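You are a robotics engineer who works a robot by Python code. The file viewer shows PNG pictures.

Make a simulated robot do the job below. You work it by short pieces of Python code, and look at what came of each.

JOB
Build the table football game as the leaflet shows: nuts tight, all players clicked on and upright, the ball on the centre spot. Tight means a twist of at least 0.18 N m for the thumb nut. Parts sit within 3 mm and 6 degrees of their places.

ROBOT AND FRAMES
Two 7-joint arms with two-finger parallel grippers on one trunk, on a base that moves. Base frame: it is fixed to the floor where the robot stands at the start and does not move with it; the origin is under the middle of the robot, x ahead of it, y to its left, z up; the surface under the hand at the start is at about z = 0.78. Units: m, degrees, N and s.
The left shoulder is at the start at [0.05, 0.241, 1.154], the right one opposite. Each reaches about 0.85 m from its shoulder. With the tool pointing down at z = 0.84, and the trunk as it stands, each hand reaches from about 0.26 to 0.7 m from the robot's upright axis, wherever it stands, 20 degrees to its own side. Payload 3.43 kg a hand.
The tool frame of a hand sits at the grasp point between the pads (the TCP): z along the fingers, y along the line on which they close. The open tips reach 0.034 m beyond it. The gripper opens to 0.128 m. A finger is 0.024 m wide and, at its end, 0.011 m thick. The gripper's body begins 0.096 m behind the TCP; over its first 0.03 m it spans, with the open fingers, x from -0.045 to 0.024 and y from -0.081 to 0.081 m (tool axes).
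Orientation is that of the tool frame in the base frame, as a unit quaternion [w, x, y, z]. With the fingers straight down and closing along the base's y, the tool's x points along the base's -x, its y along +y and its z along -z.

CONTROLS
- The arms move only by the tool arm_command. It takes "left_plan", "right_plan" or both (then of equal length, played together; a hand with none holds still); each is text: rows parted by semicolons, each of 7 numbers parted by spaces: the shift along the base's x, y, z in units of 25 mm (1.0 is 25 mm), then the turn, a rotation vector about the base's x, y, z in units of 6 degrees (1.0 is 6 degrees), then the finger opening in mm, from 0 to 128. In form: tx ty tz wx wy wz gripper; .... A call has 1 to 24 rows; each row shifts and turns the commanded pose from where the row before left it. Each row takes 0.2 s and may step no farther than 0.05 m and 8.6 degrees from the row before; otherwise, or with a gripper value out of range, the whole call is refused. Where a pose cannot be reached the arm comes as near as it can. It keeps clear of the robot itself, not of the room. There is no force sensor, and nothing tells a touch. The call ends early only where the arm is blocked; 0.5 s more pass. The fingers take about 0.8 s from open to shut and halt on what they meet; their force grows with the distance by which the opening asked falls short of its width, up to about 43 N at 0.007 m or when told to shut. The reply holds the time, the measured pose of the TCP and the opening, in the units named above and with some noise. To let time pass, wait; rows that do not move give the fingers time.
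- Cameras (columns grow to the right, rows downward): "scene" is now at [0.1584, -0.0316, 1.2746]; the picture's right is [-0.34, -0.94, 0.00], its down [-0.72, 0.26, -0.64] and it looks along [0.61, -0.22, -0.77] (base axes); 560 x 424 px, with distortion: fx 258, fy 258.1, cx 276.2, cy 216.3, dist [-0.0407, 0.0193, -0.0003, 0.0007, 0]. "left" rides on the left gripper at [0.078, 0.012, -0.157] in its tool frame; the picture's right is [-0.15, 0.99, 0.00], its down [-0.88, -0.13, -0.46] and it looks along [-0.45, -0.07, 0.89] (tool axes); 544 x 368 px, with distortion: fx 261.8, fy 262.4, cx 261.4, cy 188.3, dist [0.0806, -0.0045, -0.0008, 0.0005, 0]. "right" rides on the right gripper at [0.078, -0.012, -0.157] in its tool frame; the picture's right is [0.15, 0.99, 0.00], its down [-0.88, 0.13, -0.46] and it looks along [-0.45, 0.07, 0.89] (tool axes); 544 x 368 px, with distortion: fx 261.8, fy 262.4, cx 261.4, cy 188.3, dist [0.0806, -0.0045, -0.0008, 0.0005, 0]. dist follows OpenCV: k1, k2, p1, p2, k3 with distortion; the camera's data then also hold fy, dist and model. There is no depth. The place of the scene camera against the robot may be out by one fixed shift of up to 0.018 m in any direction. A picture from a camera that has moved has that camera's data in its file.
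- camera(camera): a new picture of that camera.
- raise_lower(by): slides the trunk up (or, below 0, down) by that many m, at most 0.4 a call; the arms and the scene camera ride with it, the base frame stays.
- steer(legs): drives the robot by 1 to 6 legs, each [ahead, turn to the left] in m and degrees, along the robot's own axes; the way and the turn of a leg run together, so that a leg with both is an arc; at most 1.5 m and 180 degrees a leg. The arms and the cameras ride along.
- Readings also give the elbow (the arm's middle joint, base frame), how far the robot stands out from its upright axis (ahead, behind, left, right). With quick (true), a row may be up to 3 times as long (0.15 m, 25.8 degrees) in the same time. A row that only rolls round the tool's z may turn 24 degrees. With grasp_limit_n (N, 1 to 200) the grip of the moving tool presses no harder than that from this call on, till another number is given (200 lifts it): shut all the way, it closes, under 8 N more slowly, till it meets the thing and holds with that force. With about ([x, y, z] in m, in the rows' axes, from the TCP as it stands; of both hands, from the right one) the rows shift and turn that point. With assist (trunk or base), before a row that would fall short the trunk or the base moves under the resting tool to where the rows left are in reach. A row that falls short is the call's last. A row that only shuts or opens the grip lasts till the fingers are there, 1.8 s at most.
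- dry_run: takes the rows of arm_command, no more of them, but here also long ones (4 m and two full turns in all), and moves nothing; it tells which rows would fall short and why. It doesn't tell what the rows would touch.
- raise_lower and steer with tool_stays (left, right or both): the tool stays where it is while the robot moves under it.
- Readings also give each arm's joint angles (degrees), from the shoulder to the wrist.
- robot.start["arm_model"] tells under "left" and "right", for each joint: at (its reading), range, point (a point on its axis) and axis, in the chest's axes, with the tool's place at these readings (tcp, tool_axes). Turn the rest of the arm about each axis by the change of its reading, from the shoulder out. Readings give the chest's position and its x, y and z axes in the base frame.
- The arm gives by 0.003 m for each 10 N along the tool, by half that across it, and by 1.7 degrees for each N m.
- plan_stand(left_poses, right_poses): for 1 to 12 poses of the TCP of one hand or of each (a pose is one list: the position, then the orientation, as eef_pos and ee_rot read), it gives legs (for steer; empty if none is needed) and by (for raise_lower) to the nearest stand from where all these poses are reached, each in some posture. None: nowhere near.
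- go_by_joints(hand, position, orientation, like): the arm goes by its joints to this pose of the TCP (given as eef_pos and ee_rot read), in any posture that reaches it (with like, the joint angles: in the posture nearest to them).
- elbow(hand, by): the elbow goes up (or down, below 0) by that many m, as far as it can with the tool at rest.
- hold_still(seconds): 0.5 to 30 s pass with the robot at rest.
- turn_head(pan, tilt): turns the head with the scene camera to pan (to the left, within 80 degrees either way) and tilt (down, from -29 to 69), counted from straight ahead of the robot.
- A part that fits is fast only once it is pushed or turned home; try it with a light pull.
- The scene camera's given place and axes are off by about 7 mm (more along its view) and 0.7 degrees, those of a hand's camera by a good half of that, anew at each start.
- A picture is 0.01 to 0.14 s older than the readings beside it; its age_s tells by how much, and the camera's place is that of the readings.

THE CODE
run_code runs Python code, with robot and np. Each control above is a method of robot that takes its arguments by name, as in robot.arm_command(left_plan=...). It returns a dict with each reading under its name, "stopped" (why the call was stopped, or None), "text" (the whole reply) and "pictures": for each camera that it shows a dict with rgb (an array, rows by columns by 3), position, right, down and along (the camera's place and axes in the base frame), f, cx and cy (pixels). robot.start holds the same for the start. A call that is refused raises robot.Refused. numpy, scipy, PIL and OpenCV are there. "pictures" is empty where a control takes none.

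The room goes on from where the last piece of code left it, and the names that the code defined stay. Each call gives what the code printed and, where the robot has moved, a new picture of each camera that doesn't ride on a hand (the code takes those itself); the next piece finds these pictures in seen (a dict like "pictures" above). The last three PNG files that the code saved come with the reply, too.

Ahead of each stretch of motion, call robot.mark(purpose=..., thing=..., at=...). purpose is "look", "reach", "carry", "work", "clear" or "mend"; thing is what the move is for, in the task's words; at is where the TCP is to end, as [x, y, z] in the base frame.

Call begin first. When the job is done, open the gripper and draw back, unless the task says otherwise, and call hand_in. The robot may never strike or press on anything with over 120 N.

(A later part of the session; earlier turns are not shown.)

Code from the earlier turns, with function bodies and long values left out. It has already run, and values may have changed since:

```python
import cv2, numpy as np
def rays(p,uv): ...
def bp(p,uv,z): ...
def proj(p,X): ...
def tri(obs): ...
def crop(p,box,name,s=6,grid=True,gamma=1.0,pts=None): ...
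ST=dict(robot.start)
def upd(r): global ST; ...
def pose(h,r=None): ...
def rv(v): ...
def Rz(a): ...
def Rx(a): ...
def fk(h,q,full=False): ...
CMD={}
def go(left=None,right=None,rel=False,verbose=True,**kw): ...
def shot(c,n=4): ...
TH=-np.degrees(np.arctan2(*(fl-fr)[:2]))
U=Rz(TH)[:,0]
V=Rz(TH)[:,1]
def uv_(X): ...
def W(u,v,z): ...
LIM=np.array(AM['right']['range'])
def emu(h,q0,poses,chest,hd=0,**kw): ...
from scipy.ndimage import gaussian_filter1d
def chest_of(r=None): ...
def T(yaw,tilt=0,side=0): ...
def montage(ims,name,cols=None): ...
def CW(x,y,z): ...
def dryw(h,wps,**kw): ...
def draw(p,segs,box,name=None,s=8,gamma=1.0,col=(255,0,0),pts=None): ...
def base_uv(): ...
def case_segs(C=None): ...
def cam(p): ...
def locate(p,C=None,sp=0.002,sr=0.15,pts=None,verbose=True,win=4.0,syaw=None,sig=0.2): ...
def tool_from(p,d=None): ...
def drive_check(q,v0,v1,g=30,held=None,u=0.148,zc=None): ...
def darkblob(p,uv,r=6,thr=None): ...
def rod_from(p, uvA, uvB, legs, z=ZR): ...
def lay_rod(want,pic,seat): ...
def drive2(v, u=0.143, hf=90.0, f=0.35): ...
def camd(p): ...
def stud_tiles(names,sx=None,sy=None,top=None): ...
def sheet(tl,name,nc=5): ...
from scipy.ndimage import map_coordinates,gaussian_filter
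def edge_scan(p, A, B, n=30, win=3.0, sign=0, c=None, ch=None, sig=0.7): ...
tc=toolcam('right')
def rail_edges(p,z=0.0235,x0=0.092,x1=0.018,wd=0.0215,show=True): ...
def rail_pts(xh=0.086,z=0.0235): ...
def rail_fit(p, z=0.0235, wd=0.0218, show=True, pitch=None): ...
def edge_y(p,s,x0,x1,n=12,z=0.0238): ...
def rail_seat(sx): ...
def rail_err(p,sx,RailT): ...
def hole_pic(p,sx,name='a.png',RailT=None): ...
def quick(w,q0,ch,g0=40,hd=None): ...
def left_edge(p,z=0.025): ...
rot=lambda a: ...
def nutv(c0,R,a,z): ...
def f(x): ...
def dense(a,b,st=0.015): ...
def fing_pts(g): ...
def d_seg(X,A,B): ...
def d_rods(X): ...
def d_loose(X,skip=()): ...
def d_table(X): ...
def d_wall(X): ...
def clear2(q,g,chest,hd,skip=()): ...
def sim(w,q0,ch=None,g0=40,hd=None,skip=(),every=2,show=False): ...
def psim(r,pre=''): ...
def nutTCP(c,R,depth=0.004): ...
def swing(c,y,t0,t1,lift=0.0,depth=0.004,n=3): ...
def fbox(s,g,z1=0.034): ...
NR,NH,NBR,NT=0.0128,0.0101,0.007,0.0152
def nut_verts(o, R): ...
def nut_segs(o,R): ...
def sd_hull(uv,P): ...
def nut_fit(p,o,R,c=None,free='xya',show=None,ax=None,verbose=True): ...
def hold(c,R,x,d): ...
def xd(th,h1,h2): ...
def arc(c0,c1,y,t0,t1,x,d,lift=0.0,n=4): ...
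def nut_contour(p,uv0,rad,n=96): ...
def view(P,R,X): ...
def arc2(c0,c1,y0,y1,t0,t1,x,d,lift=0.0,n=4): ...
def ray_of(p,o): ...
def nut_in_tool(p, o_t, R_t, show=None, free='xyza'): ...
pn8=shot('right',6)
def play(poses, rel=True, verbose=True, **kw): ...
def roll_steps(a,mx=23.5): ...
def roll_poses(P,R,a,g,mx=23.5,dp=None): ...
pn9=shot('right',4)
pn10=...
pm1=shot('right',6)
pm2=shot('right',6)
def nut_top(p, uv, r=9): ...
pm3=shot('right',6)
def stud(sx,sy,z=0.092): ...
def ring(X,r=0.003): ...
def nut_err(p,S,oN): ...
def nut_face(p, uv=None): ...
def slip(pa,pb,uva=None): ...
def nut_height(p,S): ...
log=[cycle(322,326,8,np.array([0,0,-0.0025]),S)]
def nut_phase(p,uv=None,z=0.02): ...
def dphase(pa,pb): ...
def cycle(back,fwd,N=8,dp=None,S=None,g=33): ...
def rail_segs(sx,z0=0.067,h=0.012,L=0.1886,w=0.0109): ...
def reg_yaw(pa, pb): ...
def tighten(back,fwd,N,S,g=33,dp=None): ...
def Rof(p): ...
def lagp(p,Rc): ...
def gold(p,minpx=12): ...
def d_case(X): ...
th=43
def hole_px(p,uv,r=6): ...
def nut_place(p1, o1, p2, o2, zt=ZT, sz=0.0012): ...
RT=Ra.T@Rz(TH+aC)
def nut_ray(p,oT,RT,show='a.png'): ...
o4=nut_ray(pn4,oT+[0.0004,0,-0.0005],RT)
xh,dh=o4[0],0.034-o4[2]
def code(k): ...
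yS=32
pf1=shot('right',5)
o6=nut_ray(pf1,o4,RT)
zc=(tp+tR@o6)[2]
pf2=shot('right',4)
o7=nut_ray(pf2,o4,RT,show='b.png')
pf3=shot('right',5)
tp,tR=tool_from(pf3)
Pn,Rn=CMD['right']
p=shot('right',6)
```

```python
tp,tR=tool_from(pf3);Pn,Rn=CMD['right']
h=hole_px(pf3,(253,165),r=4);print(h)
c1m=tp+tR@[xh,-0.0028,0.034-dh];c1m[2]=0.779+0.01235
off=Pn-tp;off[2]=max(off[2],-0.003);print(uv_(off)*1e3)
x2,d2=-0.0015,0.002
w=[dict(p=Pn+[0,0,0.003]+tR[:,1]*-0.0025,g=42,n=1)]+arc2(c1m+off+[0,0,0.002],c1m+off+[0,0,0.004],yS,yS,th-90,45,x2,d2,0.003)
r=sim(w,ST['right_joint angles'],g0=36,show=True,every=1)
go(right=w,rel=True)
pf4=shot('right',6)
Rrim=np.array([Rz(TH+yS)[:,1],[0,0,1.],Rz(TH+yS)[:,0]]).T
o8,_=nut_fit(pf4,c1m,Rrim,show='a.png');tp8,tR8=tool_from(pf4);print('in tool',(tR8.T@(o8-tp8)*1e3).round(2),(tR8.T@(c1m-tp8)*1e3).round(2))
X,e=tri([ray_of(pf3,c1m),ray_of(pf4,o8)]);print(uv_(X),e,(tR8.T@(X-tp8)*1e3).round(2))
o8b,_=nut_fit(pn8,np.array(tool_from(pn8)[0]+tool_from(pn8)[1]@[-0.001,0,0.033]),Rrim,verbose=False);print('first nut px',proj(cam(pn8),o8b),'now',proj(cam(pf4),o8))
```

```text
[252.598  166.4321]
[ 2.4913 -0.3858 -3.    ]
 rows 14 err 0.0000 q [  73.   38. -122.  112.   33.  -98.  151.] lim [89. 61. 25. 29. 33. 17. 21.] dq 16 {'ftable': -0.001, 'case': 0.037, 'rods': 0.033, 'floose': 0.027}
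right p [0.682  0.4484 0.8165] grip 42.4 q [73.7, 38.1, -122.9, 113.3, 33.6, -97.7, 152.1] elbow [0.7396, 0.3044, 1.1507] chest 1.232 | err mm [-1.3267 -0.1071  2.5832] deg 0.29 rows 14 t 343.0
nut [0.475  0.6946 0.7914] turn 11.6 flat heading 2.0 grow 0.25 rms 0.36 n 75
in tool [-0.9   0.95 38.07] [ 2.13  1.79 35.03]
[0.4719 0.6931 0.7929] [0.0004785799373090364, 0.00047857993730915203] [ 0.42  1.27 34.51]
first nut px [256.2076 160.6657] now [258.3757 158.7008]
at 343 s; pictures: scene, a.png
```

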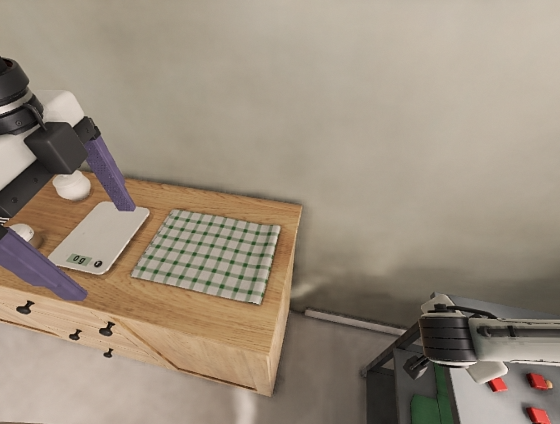

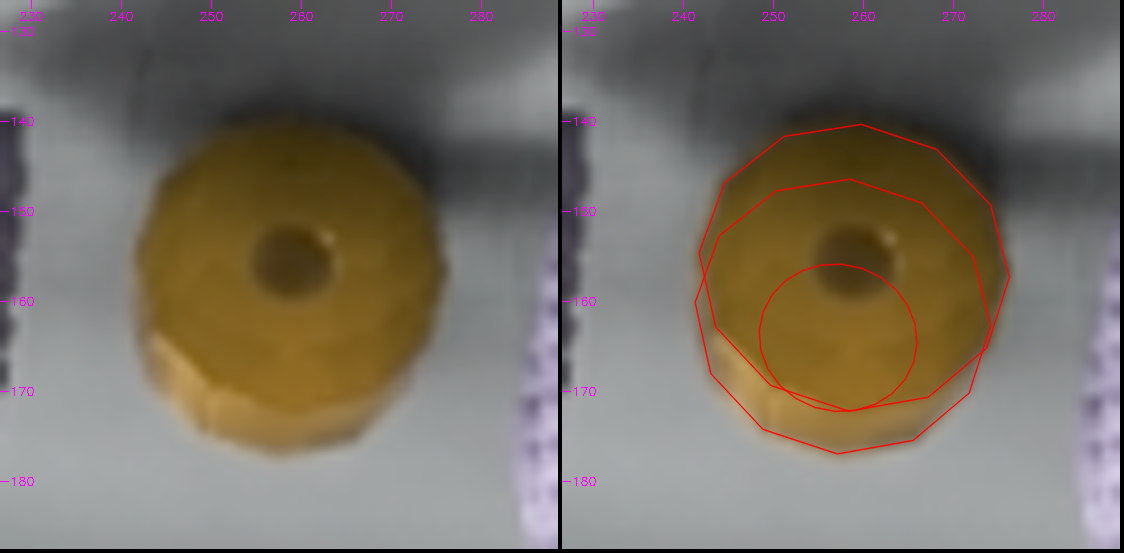

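```python
for nm in('pn8','pn9','pf4'):
    P_=globals()[nm];t_,R_=tool_from(P_)
    oo,_=nut_fit(P_,t_+R_@[-0.001,0,0.034],Rrim,free='xyza');oo2,_=nut_fit(P_,np.r_[(t_+R_@[-0.001,0,0.034])[:2],0.79135],Rrim,verbose=False)
    print(nm,'size-based',(R_.T@(oo-t_)*1e3).round(2),'height-based',(R_.T@(oo2-t_)*1e3).round(2),'hole',nut_top(P_,(258,156)).round(1),'corner z %.4f'%(t_+R_@[0.012,0,0.034])[2])
montage([crop(P_,(225,120,295,190),None,7,gamma=0.7) for P_ in(pn8,pn9,pf4)],'a.png')
```

```text
nut [0.4837 0.6968 0.7917] turn 14.2 flat heading 2.0 grow -0.00 rms 0.49 n 79
pn8 size-based [-1.04 -0.63 33.75] height-based [-1.37 -0.59 34.64] hole [257.9 152.3] corner z 0.7823
nut [0.4837 0.6979 0.7914] turn 14.7 flat heading 2.0 grow -0.00 rms 0.49 n 52
pn9 size-based [-1.84  0.12 32.89] height-based [-1.9   0.13 33.04] hole [259.9 150.2] corner z 0.7808
nut [0.4728 0.6931 0.7926] turn 11.6 flat heading 2.0 grow -0.00 rms 0.36 n 75
pf4 size-based [ 0.11  0.82 35.34] height-based [-0.9   0.95 38.06] hole [259. 153.] corner z 0.7851
at 343 s; pictures: a.png
```

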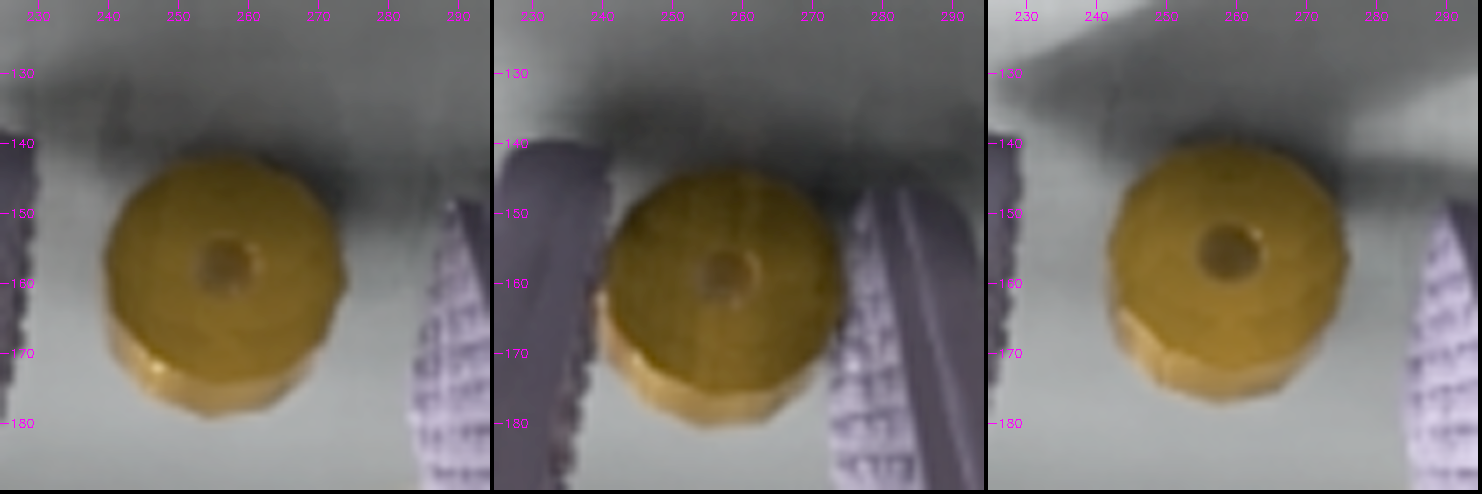

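```python
Pn,Rn=CMD['right'];Pn=Pn+Rn@[0.0018,0.0007,0.0028]
go(right=[dict(p=Pn,g=33,n=1,blend=0),dict(g=0,n=1,gnow=True)],rel=True,grasp_limit_n=20)
pf5=shot('right',4);t_,R_=tool_from(pf5)
oo,_=nut_fit(pf5,t_+R_@[-0.0015,0,0.033],Rrim,free='xyza');o9=R_.T@(oo-t_);print(o9*1e3)
if 22<ST['right_grip_width']*1e3<27:
    P1=Pn+[0,0,0.014];ps=[(Pn+[0,0,0.005],Rn,0),(P1,Rn,0)]+roll_poses(P1,Rn,-180,0)
    o=emu('right',ST['right_joint angles'],ps,*chest_of());print(np.round(o[-1][0]),max(e for q,e in o),{k:round(min(clear2(q,25,*chest_of())[k] for q,e in o),3) for k in('table','ftable','loose','rods')})
    play(ps)
    pf6=shot('right',6);montage([crop(P_,(215,115,305,200),None,6,gamma=0.6) for P_ in(pf5,pf6,pn10)],'a.png')
    for P_ in(pf6,pn10,pm1): t_,R_=tool_from(P_);print(uv_(t_+R_@[-0.0015,0,0.032]),P_['r']['right_eef_pos'])
```

```text
right p [0.6821 0.4475 0.8131] grip 24.8 q [73.3, 37.9, -122.8, 112.5, 33.7, -97.3, 151.7] elbow [0.7386, 0.3036, 1.1478] chest 1.232 | err mm [-1.8161 -1.8087  2.4359] deg 0.24 rows 2 t 344.9
nut [0.4737 0.6933 0.7919] turn 8.9 flat heading 2.0 grow -0.00 rms 0.55 n 49
[-1.7011  0.178  32.7376]
[  92.   24. -146.  114.   48.  -83.  -12.] 7.141840069897342e-06 {'table': np.float64(0.072), 'ftable': np.float64(0.001), 'loose': np.float64(0.091), 'rods': np.float64(0.161)}
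right p [0.6833 0.4463 0.8268] grip 24.7 q [81.9, 34.8, -131.2, 114.9, 39.4, -94.3, -22.8] elbow [0.7329, 0.3219, 1.1803] chest 1.231 | err mm [-0.6 -3.   2.1] deg 0.33 rows 11 t 347.7
[0.4712 0.6911 0.8048] [0.6833, 0.4463, 0.8268]
[0.483  0.6953 0.8046] [0.695, 0.4471, 0.8286]
[0.4817 0.6951 0.7887] [0.6946, 0.4486, 0.8122]
at 348 s; pictures: scene, a.png
```

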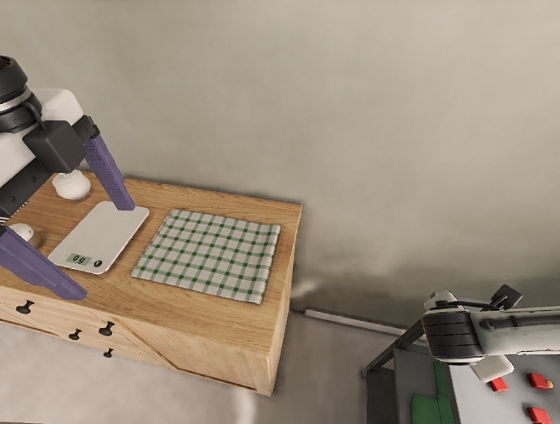

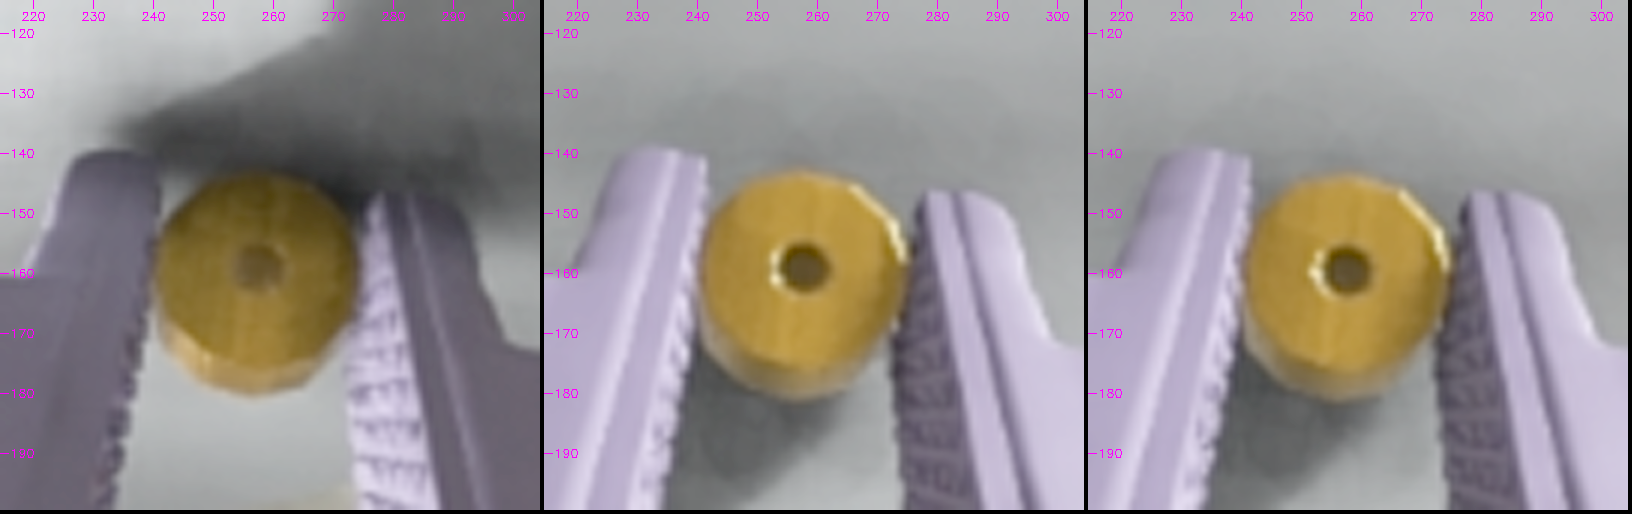

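```python
print(NT,NH,LIM.T,base_uv(),ST['trunk travel left (down, up)'])
S4=stud(1,1);print(uv_(S4))
q=np.array(ST['right_joint angles'],float);P,R,pts,_=fk('right',q,True);print(np.round(pts,3),P,np.linalg.norm(P-pts[5]))
for q4 in(2,10,15,20,25,30,40):
    qq=q.copy();qq[3]=q4;pts=fk('right',qq,True)[2];print(q4,np.linalg.norm(pts[5]-pts[1]).round(4))
def lean(hd,t,y): 
    # tool with heading y (as T), whose fingers lean by t toward table heading hd
    a=Rz(TH+hd)@[0,1,0];return rv(-np.radians(t)*a)@T(y)
for vr in(0.275,0.29,0.30):
  for zc in(1.23,1.19,1.16,1.13,1.10):
    ch=W(0.143,vr,zc);sh=Rz(TH+90)@fk('right',q,True)[2][1]+ch;o=S4+[0,0,-0.001];dv=uv_(o-sh);hd=np.degrees(np.arctan2(dv[1],dv[0]));out=[]
    for t in(0,3,5,7,9):
        R_=lean(hd,t,0);Pw=o-R_[:,2]*(0.030+np.linalg.norm(P-fk('right',q,True)[2][5]));out.append(np.linalg.norm(Pw-sh).round(4))
    print(vr,zc,'hd %.0f'%hd,out)
```

```text
0.0152 0.0101 [[ -66.  -23. -147.    2. -164. -115. -172.]
 [ 170.  147.  147.  144.  164.  115.  172.]] (np.float64(0.14256365767853774), np.float64(0.2752363775181557), np.float64(90.17426921497342)) [-0.404, -0.002]
[0.92   0.693  0.8748]
[[ 0.05  -0.177  0.   ]
 [ 0.05  -0.241  0.   ]
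 [ 0.126 -0.294 -0.011]
 [ 0.309 -0.406 -0.05 ]
 [ 0.322 -0.334 -0.116]
 [ 0.314 -0.171 -0.238]
 [ 0.335 -0.204 -0.276]] [ 0.4028 -0.3125 -0.4041] 0.2359999996153822
2 0.6105
10 0.6111
15 0.61
20 0.6076
25 0.6042
30 0.5996
40 0.5869
0.275 1.23 hd 34 [np.float64(0.6563), np.float64(0.6425), np.float64(0.6335), np.float64(0.6245), np.float64(0.6156)]
0.275 1.19 hd 34 [np.float64(0.652), np.float64(0.6381), np.float64(0.629), np.float64(0.6198), np.float64(0.6108)]
0.275 1.16 hd 34 [np.float64(0.6504), np.float64(0.6365), np.float64(0.6272), np.float64(0.618), np.float64(0.6089)]
0.275 1.13 hd 34 [np.float64(0.6501), np.float64(0.6362), np.float64(0.6269), np.float64(0.6177), np.float64(0.6085)]
0.275 1.1 hd 34 [np.float64(0.6513), np.float64(0.6374), np.float64(0.6281), np.float64(0.6188), np.float64(0.6095)]
0.29 1.23 hd 33 [np.float64(0.648), np.float64(0.6343), np.float64(0.6252), np.float64(0.6162), np.float64(0.6073)]
0.29 1.19 hd 33 [np.float64(0.6436), np.float64(0.6298), np.float64(0.6206), np.float64(0.6115), np.float64(0.6024)]
0.29 1.16 hd 33 [np.float64(0.642), np.float64(0.6281), np.float64(0.6189), np.float64(0.6097), np.float64(0.6005)]
0.29 1.13 hd 33 [np.float64(0.6418), np.float64(0.6278), np.float64(0.6186), np.float64(0.6093), np.float64(0.6001)]
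0.29 1.1 hd 33 [np.float64(0.6429), np.float64(0.629), np.float64(0.6197), np.float64(0.6104), np.float64(0.6012)]
0.3 1.23 hd 33 [np.float64(0.6426), np.float64(0.6289), np.float64(0.6198), np.float64(0.6108), np.float64(0.6019)]
0.3 1.19 hd 33 [np.float64(0.6382), np.float64(0.6244), np.float64(0.6152), np.float64(0.6061), np.float64(0.597)]
0.3 1.16 hd 33 [np.float64(0.6366), np.float64(0.6226), np.float64(0.6134), np.float64(0.6042), np.float64(0.5951)]
0.3 1.13 hd 33 [np.float64(0.6363), np.float64(0.6224), np.float64(0.6131), np.float64(0.6039), np.float64(0.5947)]
0.3 1.1 hd 33 [np.float64(0.6375), np.float64(0.6236), np.float64(0.6143), np.float64(0.605), np.float64(0.5957)]
at 348 s; pictures: none, as the robot has not moved
```

```python
pl=shot('left',2);crop(pl,(0,0,544,368),'r.png',2);print(uv_(pose('left')[0]),ST['left_elbow'])
Pn,Rn=CMD['right'];t_,R_=tool_from(pf6);cg=t_+R_@[-0.0017,0,0.0327]-[0,0,0.0155]
r0=sim([dict(p=Pn-[0,0,0.0145])]+arc2(cg,cg,212,212,-45,-20,0,0.0035,0.002,n=2),ST['right_joint angles'],g0=30,show=True,every=1)
r1=sim([dict(p=hold(cg+[0,0,0.07],T(212,-20),0,.0035)),dict(p=W(0.68,0.69,1.02),R=T(235,-20))],r0['q'],g0=25,show=True,every=1)
cN=S4+[0,0,0.0046]
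for zc in(1.16,1.19):
  for y0,y1,t in((265,160,20),(270,155,20),(272,150,25)):
    ch=W(0.143,0.29,zc);print(zc,y0,y1,t)
    r2=sim([dict(p=hold(cN+[0,0,0.05]-0.06*U,T(y0-10,-t),0,.0035),R=T(y0-10,-t)),dict(p=hold(cN+[0,0,0.02],T(y0,-t),0,.0035),R=T(y0,-t)),dict(p=hold(cN,T(y0,-t),0,.0035))],r1['q'],ch,g0=25,show=True,every=1)
    r3=sim(arc2(cN,cN,y0,y1,-t,-t,0,.0035,0,n=12),r2['q'],ch,g0=25,show=True,every=1)
```

```text
[-0.1572  0.5754  1.1084] [-0.2024, 0.5355, 1.257]
 rows 5 err 0.0000 q [  89.   51. -127.  113.   55.  -69.  -46.] lim [ 81.  58.  16.  29. 109.  23. 126.] dq 7 {'ftable': -0.001, 'floose': 0.033}
 rows 9 err 0.0000 q [ 123.   94. -119.  108.   74.  -81. -129.] lim [47. 53. 20. 22. 90. 34. 43.] dq 14 {'ftable': 0.021, 'floose': 0.036}
1.16 265 160 20
 rows 8 err 0.1971 q [ 123.   99. -120.   97.   81.  -73. -172.] lim [45. 47. 27. 38. 83. 34.  0.] dq 13 {'fcase': 0.008, 'frods': 0.055}
 rows 18 err 0.1141 q [  80.   67.  -77.   36.   65.  -85. -100.] lim [90. 49. 69. 34. 72. 30.  0.] dq 69 {'fcase': -0.004, 'frods': 0.023}
1.16 270 155 20
 rows 8 err 0.2297 q [ 123.   99. -119.  101.   81.  -75. -172.] lim [45. 48. 28. 39. 83. 34.  0.] dq 15 {'fcase': 0.016}
 rows 19 err 0.1424 q [  70.   61.  -44.   30.   41.  -91. -102.] lim [100.  46.  87.  28.  69.  24.   0.] dq 69 {'fcase': -0.004, 'frods': 0.015}
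1.16 272 150 25
 rows 8 err 0.2433 q [ 123.  101. -119.  104.   79.  -70. -172.] lim [45. 45. 28. 38. 84. 35.  0.] dq 15 {'fcase': 0.02}
 rows 20 err 0.1431 q [ 70.  58. -45.  29.  36. -91. -95.] lim [100.  44.  85.  27.  67.  23.   0.] dq 69 {'fcase': -0.004, 'frods': 0.023}
1.19 265 160 20
 rows 8 err 0.1953 q [ 121.   99. -123.   96.   80.  -68. -172.] lim [46. 47. 24. 38. 84. 35.  0.] dq 13 {'fcase': 0.01, 'frods': 0.056}
 rows 18 err 0.1126 q [  64.   63.  -48.   34.   49.  -86. -103.] lim [101.  48.  82.  32.  68.  29.   0.] dq 69 {'fcase': -0.004, 'frods': 0.017}
1.19 270 155 20
 rows 8 err 0.2284 q [ 121.   99. -122.  101.   80.  -70. -172.] lim [46. 47. 25. 39. 84. 35.  0.] dq 15 {'fcase': 0.021}
 rows 19 err 0.1405 q [  66.   59.  -44.   28.   43.  -87. -101.] lim [96. 46. 88. 26. 68. 28.  0.] dq 73 {'fcase': -0.004, 'frods': 0.016}
1.19 272 150 25
 rows 8 err 0.2412 q [ 121.  101. -123.  103.   78.  -65. -172.] lim [46. 45. 24. 38. 85. 35.  0.] dq 15 {'fcase': 0.022}
 rows 20 err 0.1409 q [ 67.  56. -44.  26.  35. -87. -95.] lim [94. 44. 87. 24. 65. 27.  0.] dq 75 {'fcase': -0.004, 'frods': 0.023}
at 348 s; pictures: r.png
```

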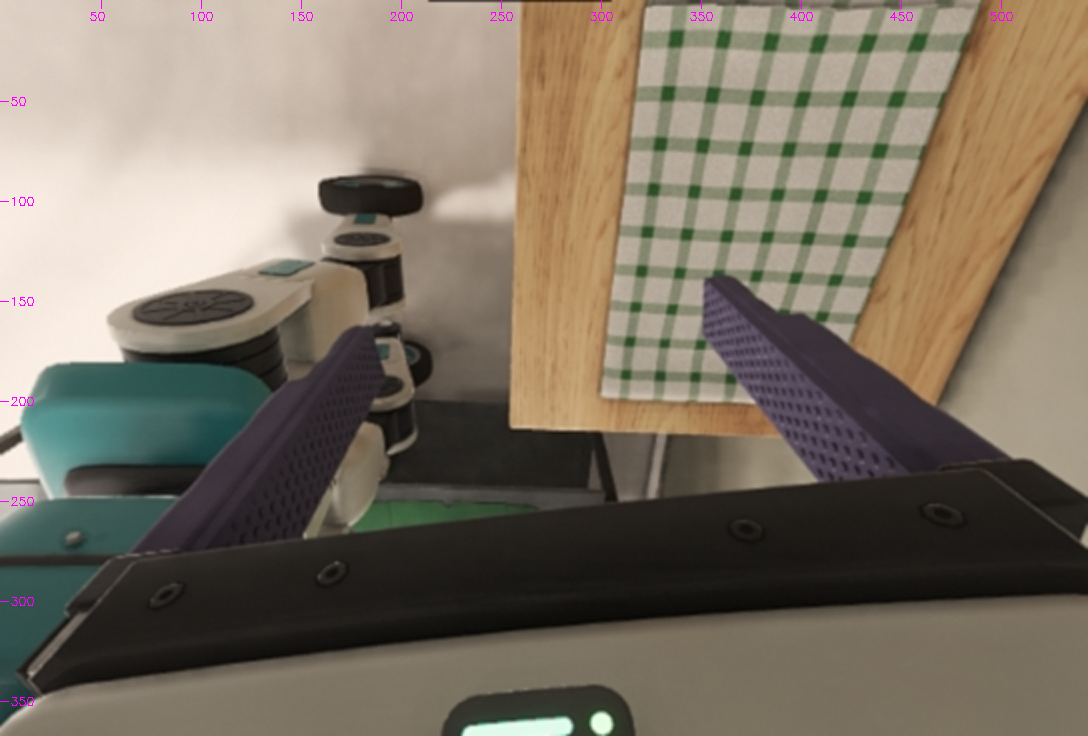

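```python
Pn,Rn=CMD['right']
go(right=[dict(p=Pn+[0,0,-0.0148],n=3,blend=0),dict(g=36,n=1,gnow=True)],rel=True)
pf7=shot('right',6);Pn,Rn=CMD['right'];tp,tR=tool_from(pf7)
h7=nut_top(pf7,(257,159));print(h7,nut_top(pf6,(257,159)))
cg=tp+tR@o9;print(uv_(cg));off=Pn-tp;print(uv_(off)*1e3)
crop(pf7,(215,115,305,200),'a.png',6,gamma=0.6)
up=np.array([0,0,NH/2]);cg=bp(cam(pf7),h7,(cg+up)[2])-up;print(uv_(cg))
tl=12
w=arc2(cg+off+[0,0,0.001],cg+off+[0,0,0.003],yS+180,yS+180,-45,-tl,0,0.0045,0.002,n=3);w[0]['g']=42
r=sim(w,ST['right_joint angles'],g0=36,show=True,every=1)
if abs(h7-[257.5,159.3]).max()<5:
    go(right=w,rel=True)
    pf8=shot('right',6);tp,tR=tool_from(pf8);uv=proj(cam(pf8),(cg+up)[None])[0];h8=nut_top(pf8,uv);print(uv,h8)
    X,e=tri([(cam(pf7),h7),(cam(pf8),h8)]);print(uv_(X),e,'in tool',(tR.T@(X-tp)*1e3).round(2),'prior',(tR.T@(cg+up-tp)*1e3).round(2))
    montage([crop(P_,(215,115,305,200),None,6,gamma=0.6) for P_ in(pf7,pf8)],'a.png')
```

```text
right p [0.685  0.4475 0.813 ] grip 36.0 q [78.7, 34.5, -130.1, 112.4, 37.6, -94.0, -23.4] elbow [0.7326, 0.3248, 1.1693] chest 1.233 | err mm [ 1.0839 -1.8087  3.1359] deg 0.12 rows 4 t 349.0
[257.9696 158.1246] [258.0351 159.1554]
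[0.4713 0.6917 0.7877]
[ 1.0004  0.9326 -2.1575]
[0.4721 0.6922 0.7877]
 rows 6 err 0.0000 q [  88.   55. -124.  109.   64.  -63.  -57.] lim [ 82.  60.  18.  30. 100.  25. 115.] dq 8 {'ftable': -0.001, 'floose': 0.027}
right p [0.7002 0.4506 0.8209] grip 42.0 q [86.5, 56.5, -121.2, 109.9, 62.8, -64.9, -58.1] elbow [0.7819, 0.2237, 1.2098] chest 1.233 | err mm [-0.3758 -1.1643  3.4919] deg 0.14 rows 6 t 350.6
[256.7086 162.2525] [257.552  164.3964]
[0.4714 0.6914 0.7951] [0.00041445089843186825, 0.0004144508984318128] in tool [-0.64 -0.01 25.8 ] prior [-0.1  -0.31 28.3 ]
at 351 s; pictures: scene, a.png
```

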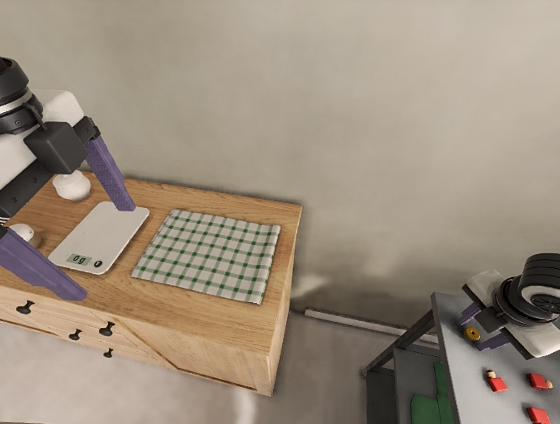

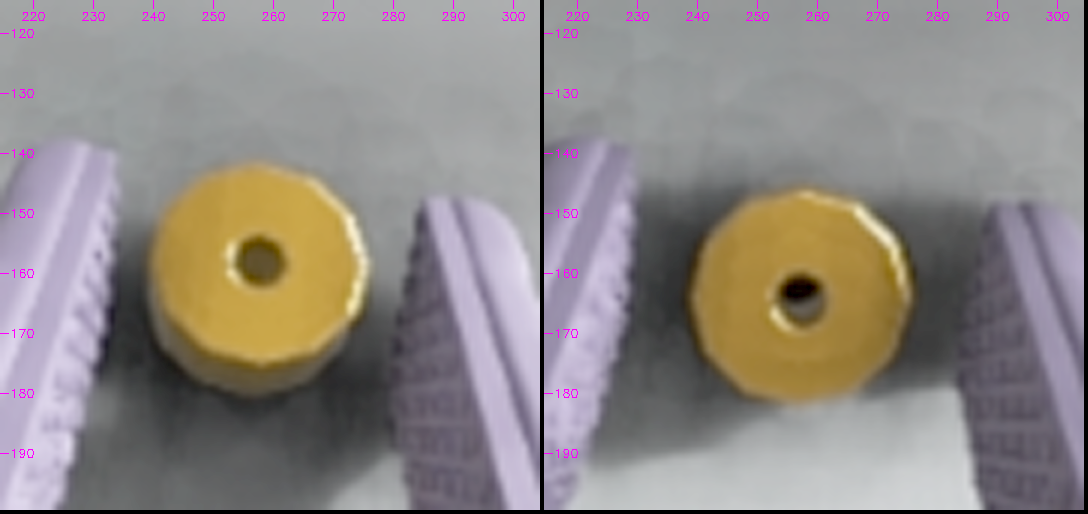

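```python
Rdn=Rz(TH+yS)@Rx(180)
for nm in('pm2','pm3','pf7','pf8'):
    P_=globals()[nm];t_,R_=tool_from(P_)
    oo,Ro=nut_fit(P_,t_+R_@[0,0,0.030],Rdn,free='xyza',show='a.png' if nm=='pf8' else None)
    print(nm,'centre in tool',(R_.T@(oo-t_)*1e3).round(2),'top',(R_.T@(oo+up-t_)*1e3).round(2))
```

```text
nut [0.4824 0.6955 0.7894] turn -2.8 flat heading 4.8 grow -0.00 rms 1.07 n 64
pm2 centre in tool [ 0.18  0.52 32.56] top [ 0.15  0.52 27.51]
nut [0.4817 0.6954 0.7879] turn -1.7 flat heading 3.7 grow -0.00 rms 0.53 n 50
pm3 centre in tool [-1.23  0.49 29.19] top [-1.27  0.48 24.14]
nut [0.4734 0.6934 0.7843] turn -5.8 flat heading 7.8 grow -0.00 rms 1.22 n 48
pf7 centre in tool [-2.2  -0.13 37.07] top [ 1.38 -0.13 33.51]
nut [0.472  0.693  0.7997] turn 9.0 flat heading 23.0 grow 0.00 rms 1.20 n 45
pf8 centre in tool [ 1.64 -1.05 21.56] top [ 2.7  -1.06 16.63]
at 351 s; pictures: a.png
```

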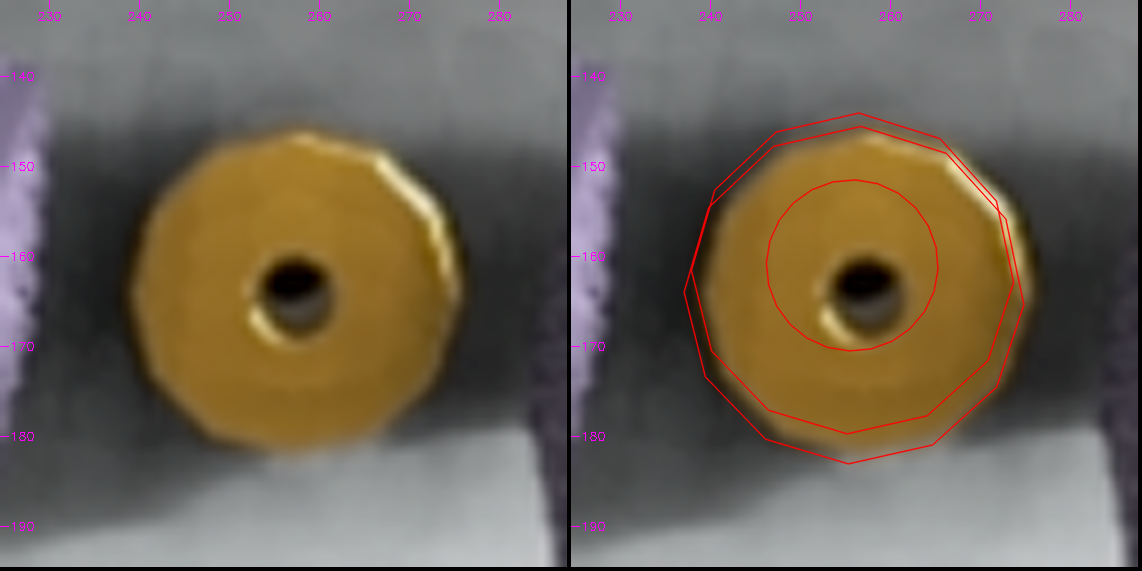

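```python
def top_phase(p,uv,upT,z):
    # flats of the top face: (angle of the nearest flat normal from the tool's y, about the nut's axis pointing down; radius; centre px)
    d_=rays(tc,np.array(uv,float)[None])[0];o=tc['position']+d_*((z-tc['position'][2])/d_[2]);ey=np.array([0,1.,0]);ez=-upT;ex=np.cross(ey,ez)
    a=np.radians(np.arange(0,360,3.));r=np.arange(0.0105,0.0150,0.00005)
    X=o+(np.outer(r,np.cos(a))[...,None]*ex+np.outer(r,np.sin(a))[...,None]*ey).reshape(-1,3);q=proj(tc,X)
    im=p['rgb'].astype(float);g=gaussian_filter(im[...,0]-0.6*im[...,2],0.4);A=map_coordinates(g,[q[:,1],q[:,0]],order=3).reshape(len(r),-1)
    G=np.clip(-np.gradient(A,axis=0),0,None)**3;rr=(G*r[:,None]).sum(0)/G.sum(0);res=np.clip(rr-gaussian_filter1d(rr,4,mode='wrap'),-4e-4,4e-4)
    c=(res*np.exp(12j*a)).mean();c1=(rr*np.exp(1j*a)).mean()*2
    return round(float((np.degrees(np.angle(c))/12)%30-15),1),round(abs(c)*2e3,3),round(float(np.median(rr))*1e3,2),((o+c1.real*ex+c1.imag*ey)*1e3).round(2)
upT=lambda t:np.array([np.sin(np.radians(t)),0,-np.cos(np.radians(t))])
print(top_phase(pf8,h8,upT(12),0.0267),top_phase(pf7,h7,upT(45),0.029),top_phase(pf6,(258,159),upT(45),0.029),top_phase(pm3,(257.2,165.6),upT(0),0.0223),top_phase(pm2,nut_top(pm2,(257,163)),upT(0),0.027))
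```

```text
(7.5, np.float64(0.147), 12.83, array([-0.97,  0.36, 26.71])) (8.3, np.float64(0.128), 12.74, array([ 2.83,  0.2 , 28.94])) (8.9, np.float64(0.135), 12.59, array([ 2.06,  0.44, 28.83])) (11.9, np.float64(0.11), 12.68, array([ 0.01,  0.07, 22.3 ])) (11.3, np.float64(0.133), 12.75, array([ 0.43,  0.7 , 27.  ]))
at 351 s; pictures: none, as the robot has not moved
```

```python
for l in log:
    for P_ in l[:2]: print(P_['r']['right_grip_width'],top_phase(P_,nut_top(P_,(257,167)),upT(0),0.020))
for nm in('pm3','pt1','pt5','pt6','ta','tb','pf5','pf6','pn9','pn10'):
    P_=globals()[nm];t=45 if nm[:2] in('pf','pn') else 0;print(nm,P_['r']['right_grip_width'],top_phase(P_,(257.5,159) if t else nut_top(P_,(257,167)),upT(t),0.029 if t else 0.021))
```

```text
0.0249 (1.2, np.float64(0.111), 12.89, array([-2.2 ,  0.29, 20.  ]))
0.025 (-0.2, np.float64(0.134), 12.86, array([-1.77,  0.26, 20.  ]))
0.0252 (-4.5, np.float64(0.098), 12.7, array([ 0.7 ,  0.17, 20.  ]))
0.0252 (-2.9, np.float64(0.103), 12.73, array([ 0.64,  0.18, 20.  ]))
0.0253 (-7.8, np.float64(0.118), 12.67, array([ 0.92,  0.15, 20.  ]))
0.0256 (-9.5, np.float64(0.141), 12.67, array([ 0.87,  0.16, 20.  ]))
0.0253 (-13.3, np.float64(0.136), 12.56, array([ 0.97,  0.06, 20.  ]))
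0.025 (5.6, np.float64(0.137), 12.58, array([-0.4 ,  0.03, 20.  ]))
pm3 0.0251 (11.9, np.float64(0.105), 12.59, array([ 0.54,  0.01, 21.  ]))
pt1 0.0251 (11.6, np.float64(0.101), 12.61, array([ 0.49,  0.1 , 21.  ]))
pt5 0.0251 (10.8, np.float64(0.138), 12.61, array([ 0.45,  0.09, 21.  ]))
pt6 0.025 (8.9, np.float64(0.146), 12.7, array([ 0.39,  0.03, 21.  ]))
ta 0.0244 (-2.4, np.float64(0.161), 12.82, array([-0.29,  0.09, 21.  ]))
tb 0.0244 (-2.2, np.float64(0.139), 12.81, array([-0.3 ,  0.21, 21.  ]))
pf5 0.0248 (11.1, np.float64(0.133), 12.49, array([ 1.42, -0.43, 28.24]))
pf6 0.0247 (8.5, np.float64(0.143), 12.67, array([ 2.04,  0.39, 28.85]))
pn9 0.025 (10.0, np.float64(0.072), 12.47, array([ 1.22, -0.42, 28.03]))
pn10 0.025 (10.5, np.float64(0.159), 12.57, array([ 1.8 ,  0.28, 28.62]))
at 351 s; pictures: none, as the robot has not moved
```

```python
Pn,Rn=CMD['right'];Pn=Pn+Rn@[-0.0019,0.0003,0.0030]
robot.mark(purpose='reach',thing='thumb nut',at=[float(v) for v in Pn])
go(right=[dict(p=Pn,g=32,n=2,blend=0),dict(g=0,n=1,gnow=True)],rel=True,grasp_limit_n=20)
pf9=shot('right',6);h9=nut_top(pf9,(257,164));print(h9,top_phase(pf9,h9,upT(12),0.0236),uv_(tool_from(pf9)[0]+tool_from(pf9)[1]@[0.001,0,0.0236]))
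crop(pf9,(215,115,305,200),'a.png',8,gamma=0.7)
cN=S4+[0,0,0.0046];dN=0.0055
r1=sim([dict(p=Pn+[0,0,0.07]),dict(p=W(0.70,0.68,1.035),R=T(222,-12))],ST['right_joint angles'],g0=25,show=True,every=1)
for y0,y1 in((232,175),(228,180)):
    ch=W(0.143,0.29,1.162)
    r2=sim([dict(p=hold(cN+[0,0,0.045]-0.04*U-0.02*V,T(y0,-tl),0,dN),R=T(y0,-tl)),dict(p=hold(cN+[0,0,0.02],T(y0,-tl),0,dN)),dict(p=hold(cN,T(y0,-tl),0,dN))],r1['q'],ch,g0=25,show=True,every=1)
    r3=sim(arc2(cN,cN,y0,y1,-tl,-tl,0,dN,0,n=6),r2['q'],ch,g0=25,show=True,every=1)
```

```text
right p [0.699  0.451  0.8187] grip 25.3 q [85.9, 56.2, -121.2, 109.6, 62.5, -64.6, -57.8] elbow [0.7808, 0.2238, 1.2057] chest 1.233 | err mm [-0.4028 -0.2756  4.6213] deg 0.14 rows 3 t 352.1
[257.5484 163.5839] (11.4, np.float64(0.086), 12.69, array([ 0.83,  0.02, 23.6 ])) [0.4709 0.6912 0.7931]
 rows 9 err 0.0000 q [ 116.   90. -110.   99.   81.  -89. -123.] lim [54. 57. 27. 28. 83. 26. 49.] dq 10 {'ftable': 0.024, 'floose': 0.036}
 rows 7 err 0.0332 q [  83.   84.  -86.   54.   89.  -74. -171.] lim [54. 55. 34. 48. 74. 26.  1.] dq 23 {'fcase': -0.001, 'frods': 0.023}
 rows 9 err 0.0000 q [  86.   68.  -88.   30.   81.  -81. -122.] lim [84. 66. 59. 28. 75. 34.  2.] dq 8 {'fcase': -0.003, 'frods': 0.023}
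 rows 7 err 0.0300 q [  79.   83.  -82.   54.   88.  -75. -166.] lim [54. 55. 34. 48. 75. 26.  6.] dq 19 {'fcase': -0.003, 'frods': 0.022}
 rows 8 err 0.0000 q [  83.   69.  -83.   32.   79.  -81. -126.] lim [87. 66. 64. 30. 77. 34.  6.] dq 8 {'fcase': -0.003, 'frods': 0.022}
at 352 s; pictures: scene, a.png
```

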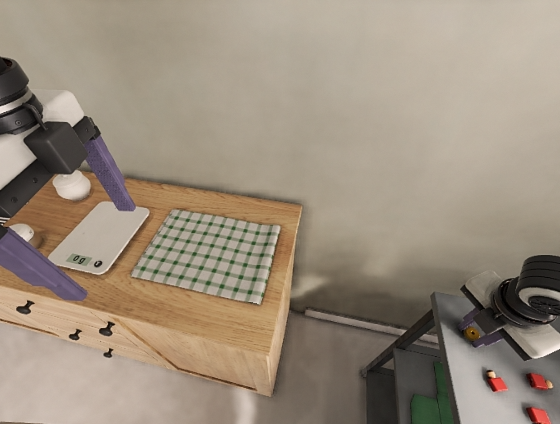

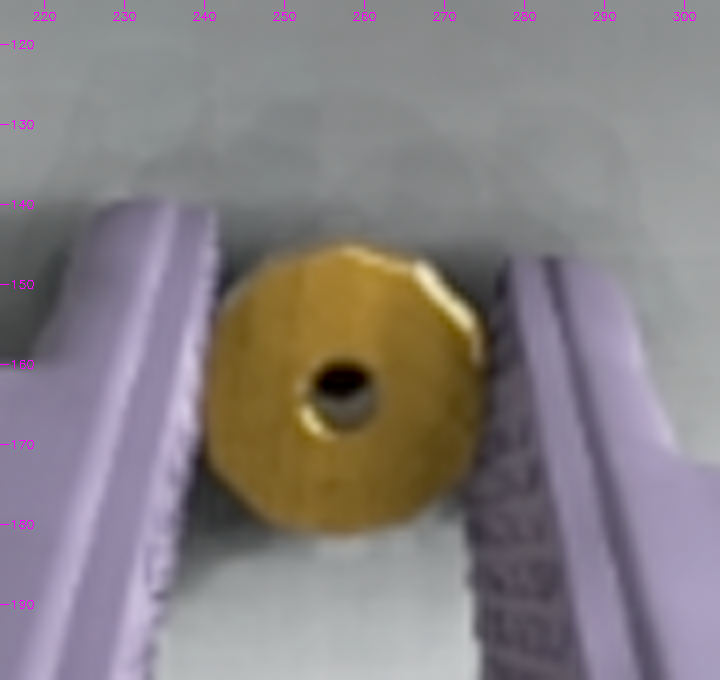

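```python
robot.mark(purpose='carry',thing='thumb nut',at=[float(v) for v in hold(cN,T(228,-tl),0,dN)])
go(right=[dict(p=Pn+[0,0,0.07]),dict(p=W(0.72,0.665,1.035),R=T(220,-12))],rel=True)
r=upd(robot.raise_lower(by=-0.07));print(r['stopped'],ST['chest position'],ST['t'])
u0,v0,h0=base_uv();drive2(0.29,0.143,90.1)
pg1=shot('right',6);locate(pg1,win=8);h=nut_top(pg1,(257,164));print(h,top_phase(pg1,h,upT(12),0.0236))
draw(camd(pg1),case_segs()+ring(S4,0.002),(0,0,544,368),'r.png',2.4)
```

```text
right p [0.9204 0.3298 1.0389] grip 25.3 q [108.6, 92.7, -101.0, 98.6, 80.4, -90.6, -124.5] elbow [0.7684, 0.0346, 1.231] chest 1.233 | err mm [-2.4105 -0.4207  3.9   ] deg 0.21 rows 10 t 354.6
None [0.2392, 0.1991, 1.1622] 355.9
drive [[0.013, -0.074]] None [ 0.143   0.29   90.0764] t 356.9
locate: n 233 rms 0.07 d mm [-0.23 -0.26 -0.72] deg [ 0.05 -0.08 -0.08] sd [0.33 0.18 0.18]
[256.0688 164.3937] (11.2, np.float64(0.127), 13.22, array([ 0.89, -0.47, 23.77]))
at 357 s; pictures: scene, r.png
```

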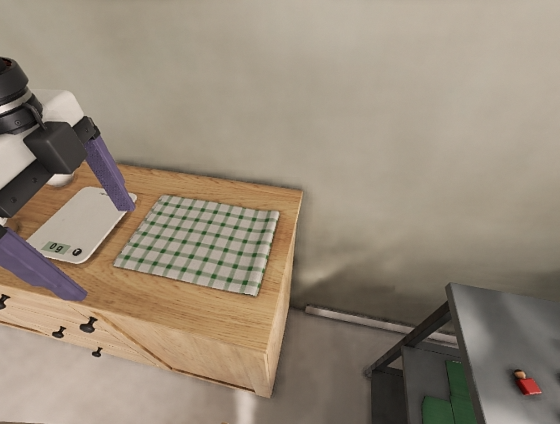

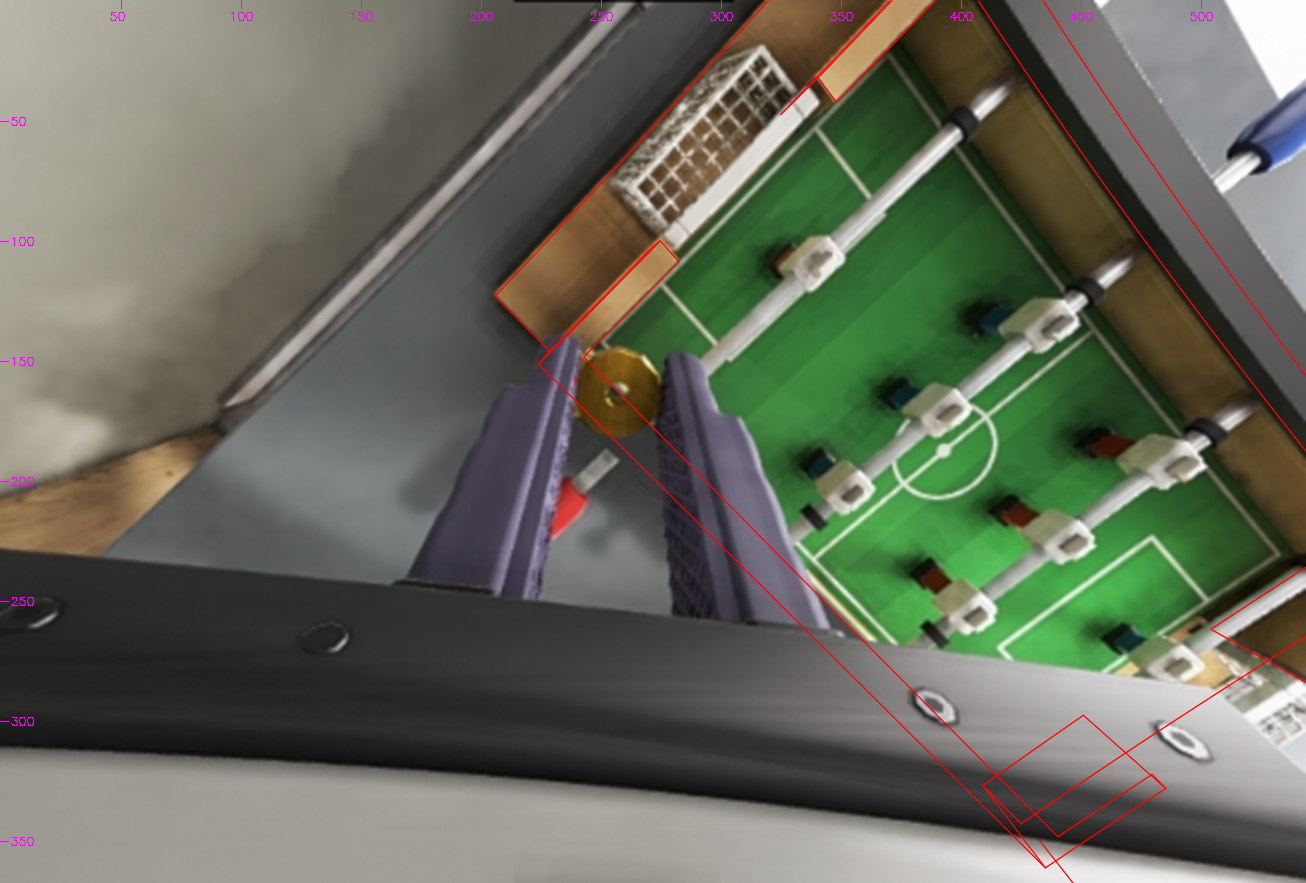

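```python
y0,y1=228,176
Rw=T(y0,-tl);Pw=hold(cN,Rw,0,dN);fw=Rz(TH+y0)[:,0]
for a,z in((0.02,0.02),(0.025,0.02),(0.03,0.025)): print(view(Pw+a*fw+[0,0,z],Rw,S4))
w=[dict(p=Pw+0.07*fw+[0,0,0.04],R=Rw),dict(p=Pw+0.024*fw+[0,0,0.02],v=0.03)]
wf=w+[dict(p=Pw+[0,0,0.008]),dict(p=Pw-[0,0,0.006])]+arc2(cN-[0,0,.006],cN-[0,0,.006],y0,y1,-tl,-tl,0,dN,0,n=6)
r=sim(wf,ST['right_joint angles'],g0=25,show=True,every=1);print(r['Q'].round(0))
dryw('right',wf)
```

```text
(array([[260., 132.]]), array([0.213]))
(array([[261., 125.]]), array([0.213]))
(array([[262., 119.]]), array([0.218]))
 rows 14 err 0.0009 q [  85.   68.  -90.   30.   83.  -80. -123.] lim [58. 51. 35. 28. 70. 25.  0.] dq 25 {'fcase': -0.004, 'frods': 0.018}
[[ 112.   94. -104.   95.   80.  -90. -130.]
 [ 112.   96. -104.   89.   80.  -88. -140.]
 [ 112.   96. -105.   81.   81.  -86. -150.]
 [ 111.   94. -106.   72.   83.  -83. -160.]
 [ 109.   89. -109.   61.   87.  -79. -166.]
 [ 105.   82. -112.   49.   94.  -74. -171.]
 [  84.   78.  -87.   41.   90.  -75. -172.]
 [  83.   77.  -88.   40.   89.  -75. -165.]
 [  84.   76.  -88.   40.   87.  -75. -156.]
 [  84.   75.  -89.   39.   86.  -76. -148.]
 [  84.   73.  -89.   38.   85.  -77. -140.]
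 [  85.   72.  -89.   35.   84.  -78. -132.]
 [  85.   70.  -90.   32.   83.  -79. -126.]
 [  85.   68.  -90.   30.   83.  -80. -123.]]
dry: every row is in reach
at 357 s; pictures: scene
```

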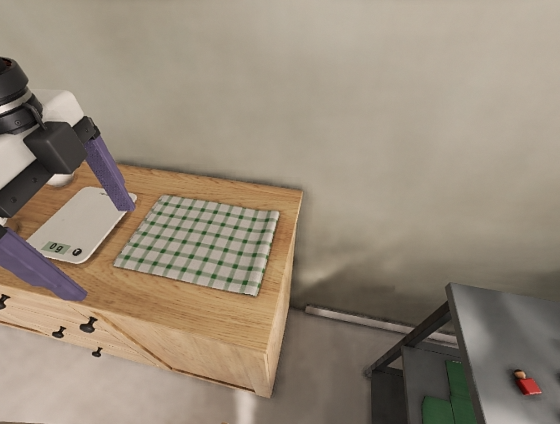

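```python
y0,y1=222,174
Rw=T(y0,-tl);Pw=hold(cN,Rw,0,dN);fw=Rz(TH+y0)[:,0]
pe,Re=Pw+pose('right')[0]-tool_from(pg1)[0],Rw
w=[dict(p=pe+0.07*fw+[0,0,0.035],R=Rw),dict(p=pe+0.020*fw+[0,0,0.014],v=0.025)]
r=sim(w,ST['right_joint angles'],g0=25,show=True,every=1)
go(right=w)
pg2=shot('right',6);locate(pg2,win=6)
draw(camd(pg2),case_segs()+ring(S4,0.002),(0,0,544,368),'r.png',2.4);draw(camd(pg2),ring(S4,0.002),(225,105,295,185),'a.png',10,gamma=0.7)
```

```text
rows 7 err 0.0000 q [ 105.   82. -111.   51.   92.  -75. -163.] lim [58. 52. 36. 48. 72. 25.  9.] dq 9 {'fcase': 0.012, 'frods': 0.035}
right p [1.0934 0.2702 0.9257] grip 25.3 q [101.2, 82.8, -105.6, 51.1, 90.4, -75.7, -163.1] elbow [0.788, 0.0966, 1.1685] chest 1.162 | err mm [-0.2013  0.7051  3.3086] deg 0.39 rows 7 t 359.4
locate: n 22 rms 0.03 d mm [ 0.94 -0.56 -0.14] deg [-0.01 -0.03 -0.06] sd [0.68 0.78 0.73]
at 359 s; pictures: scene, r.png, a.png
```

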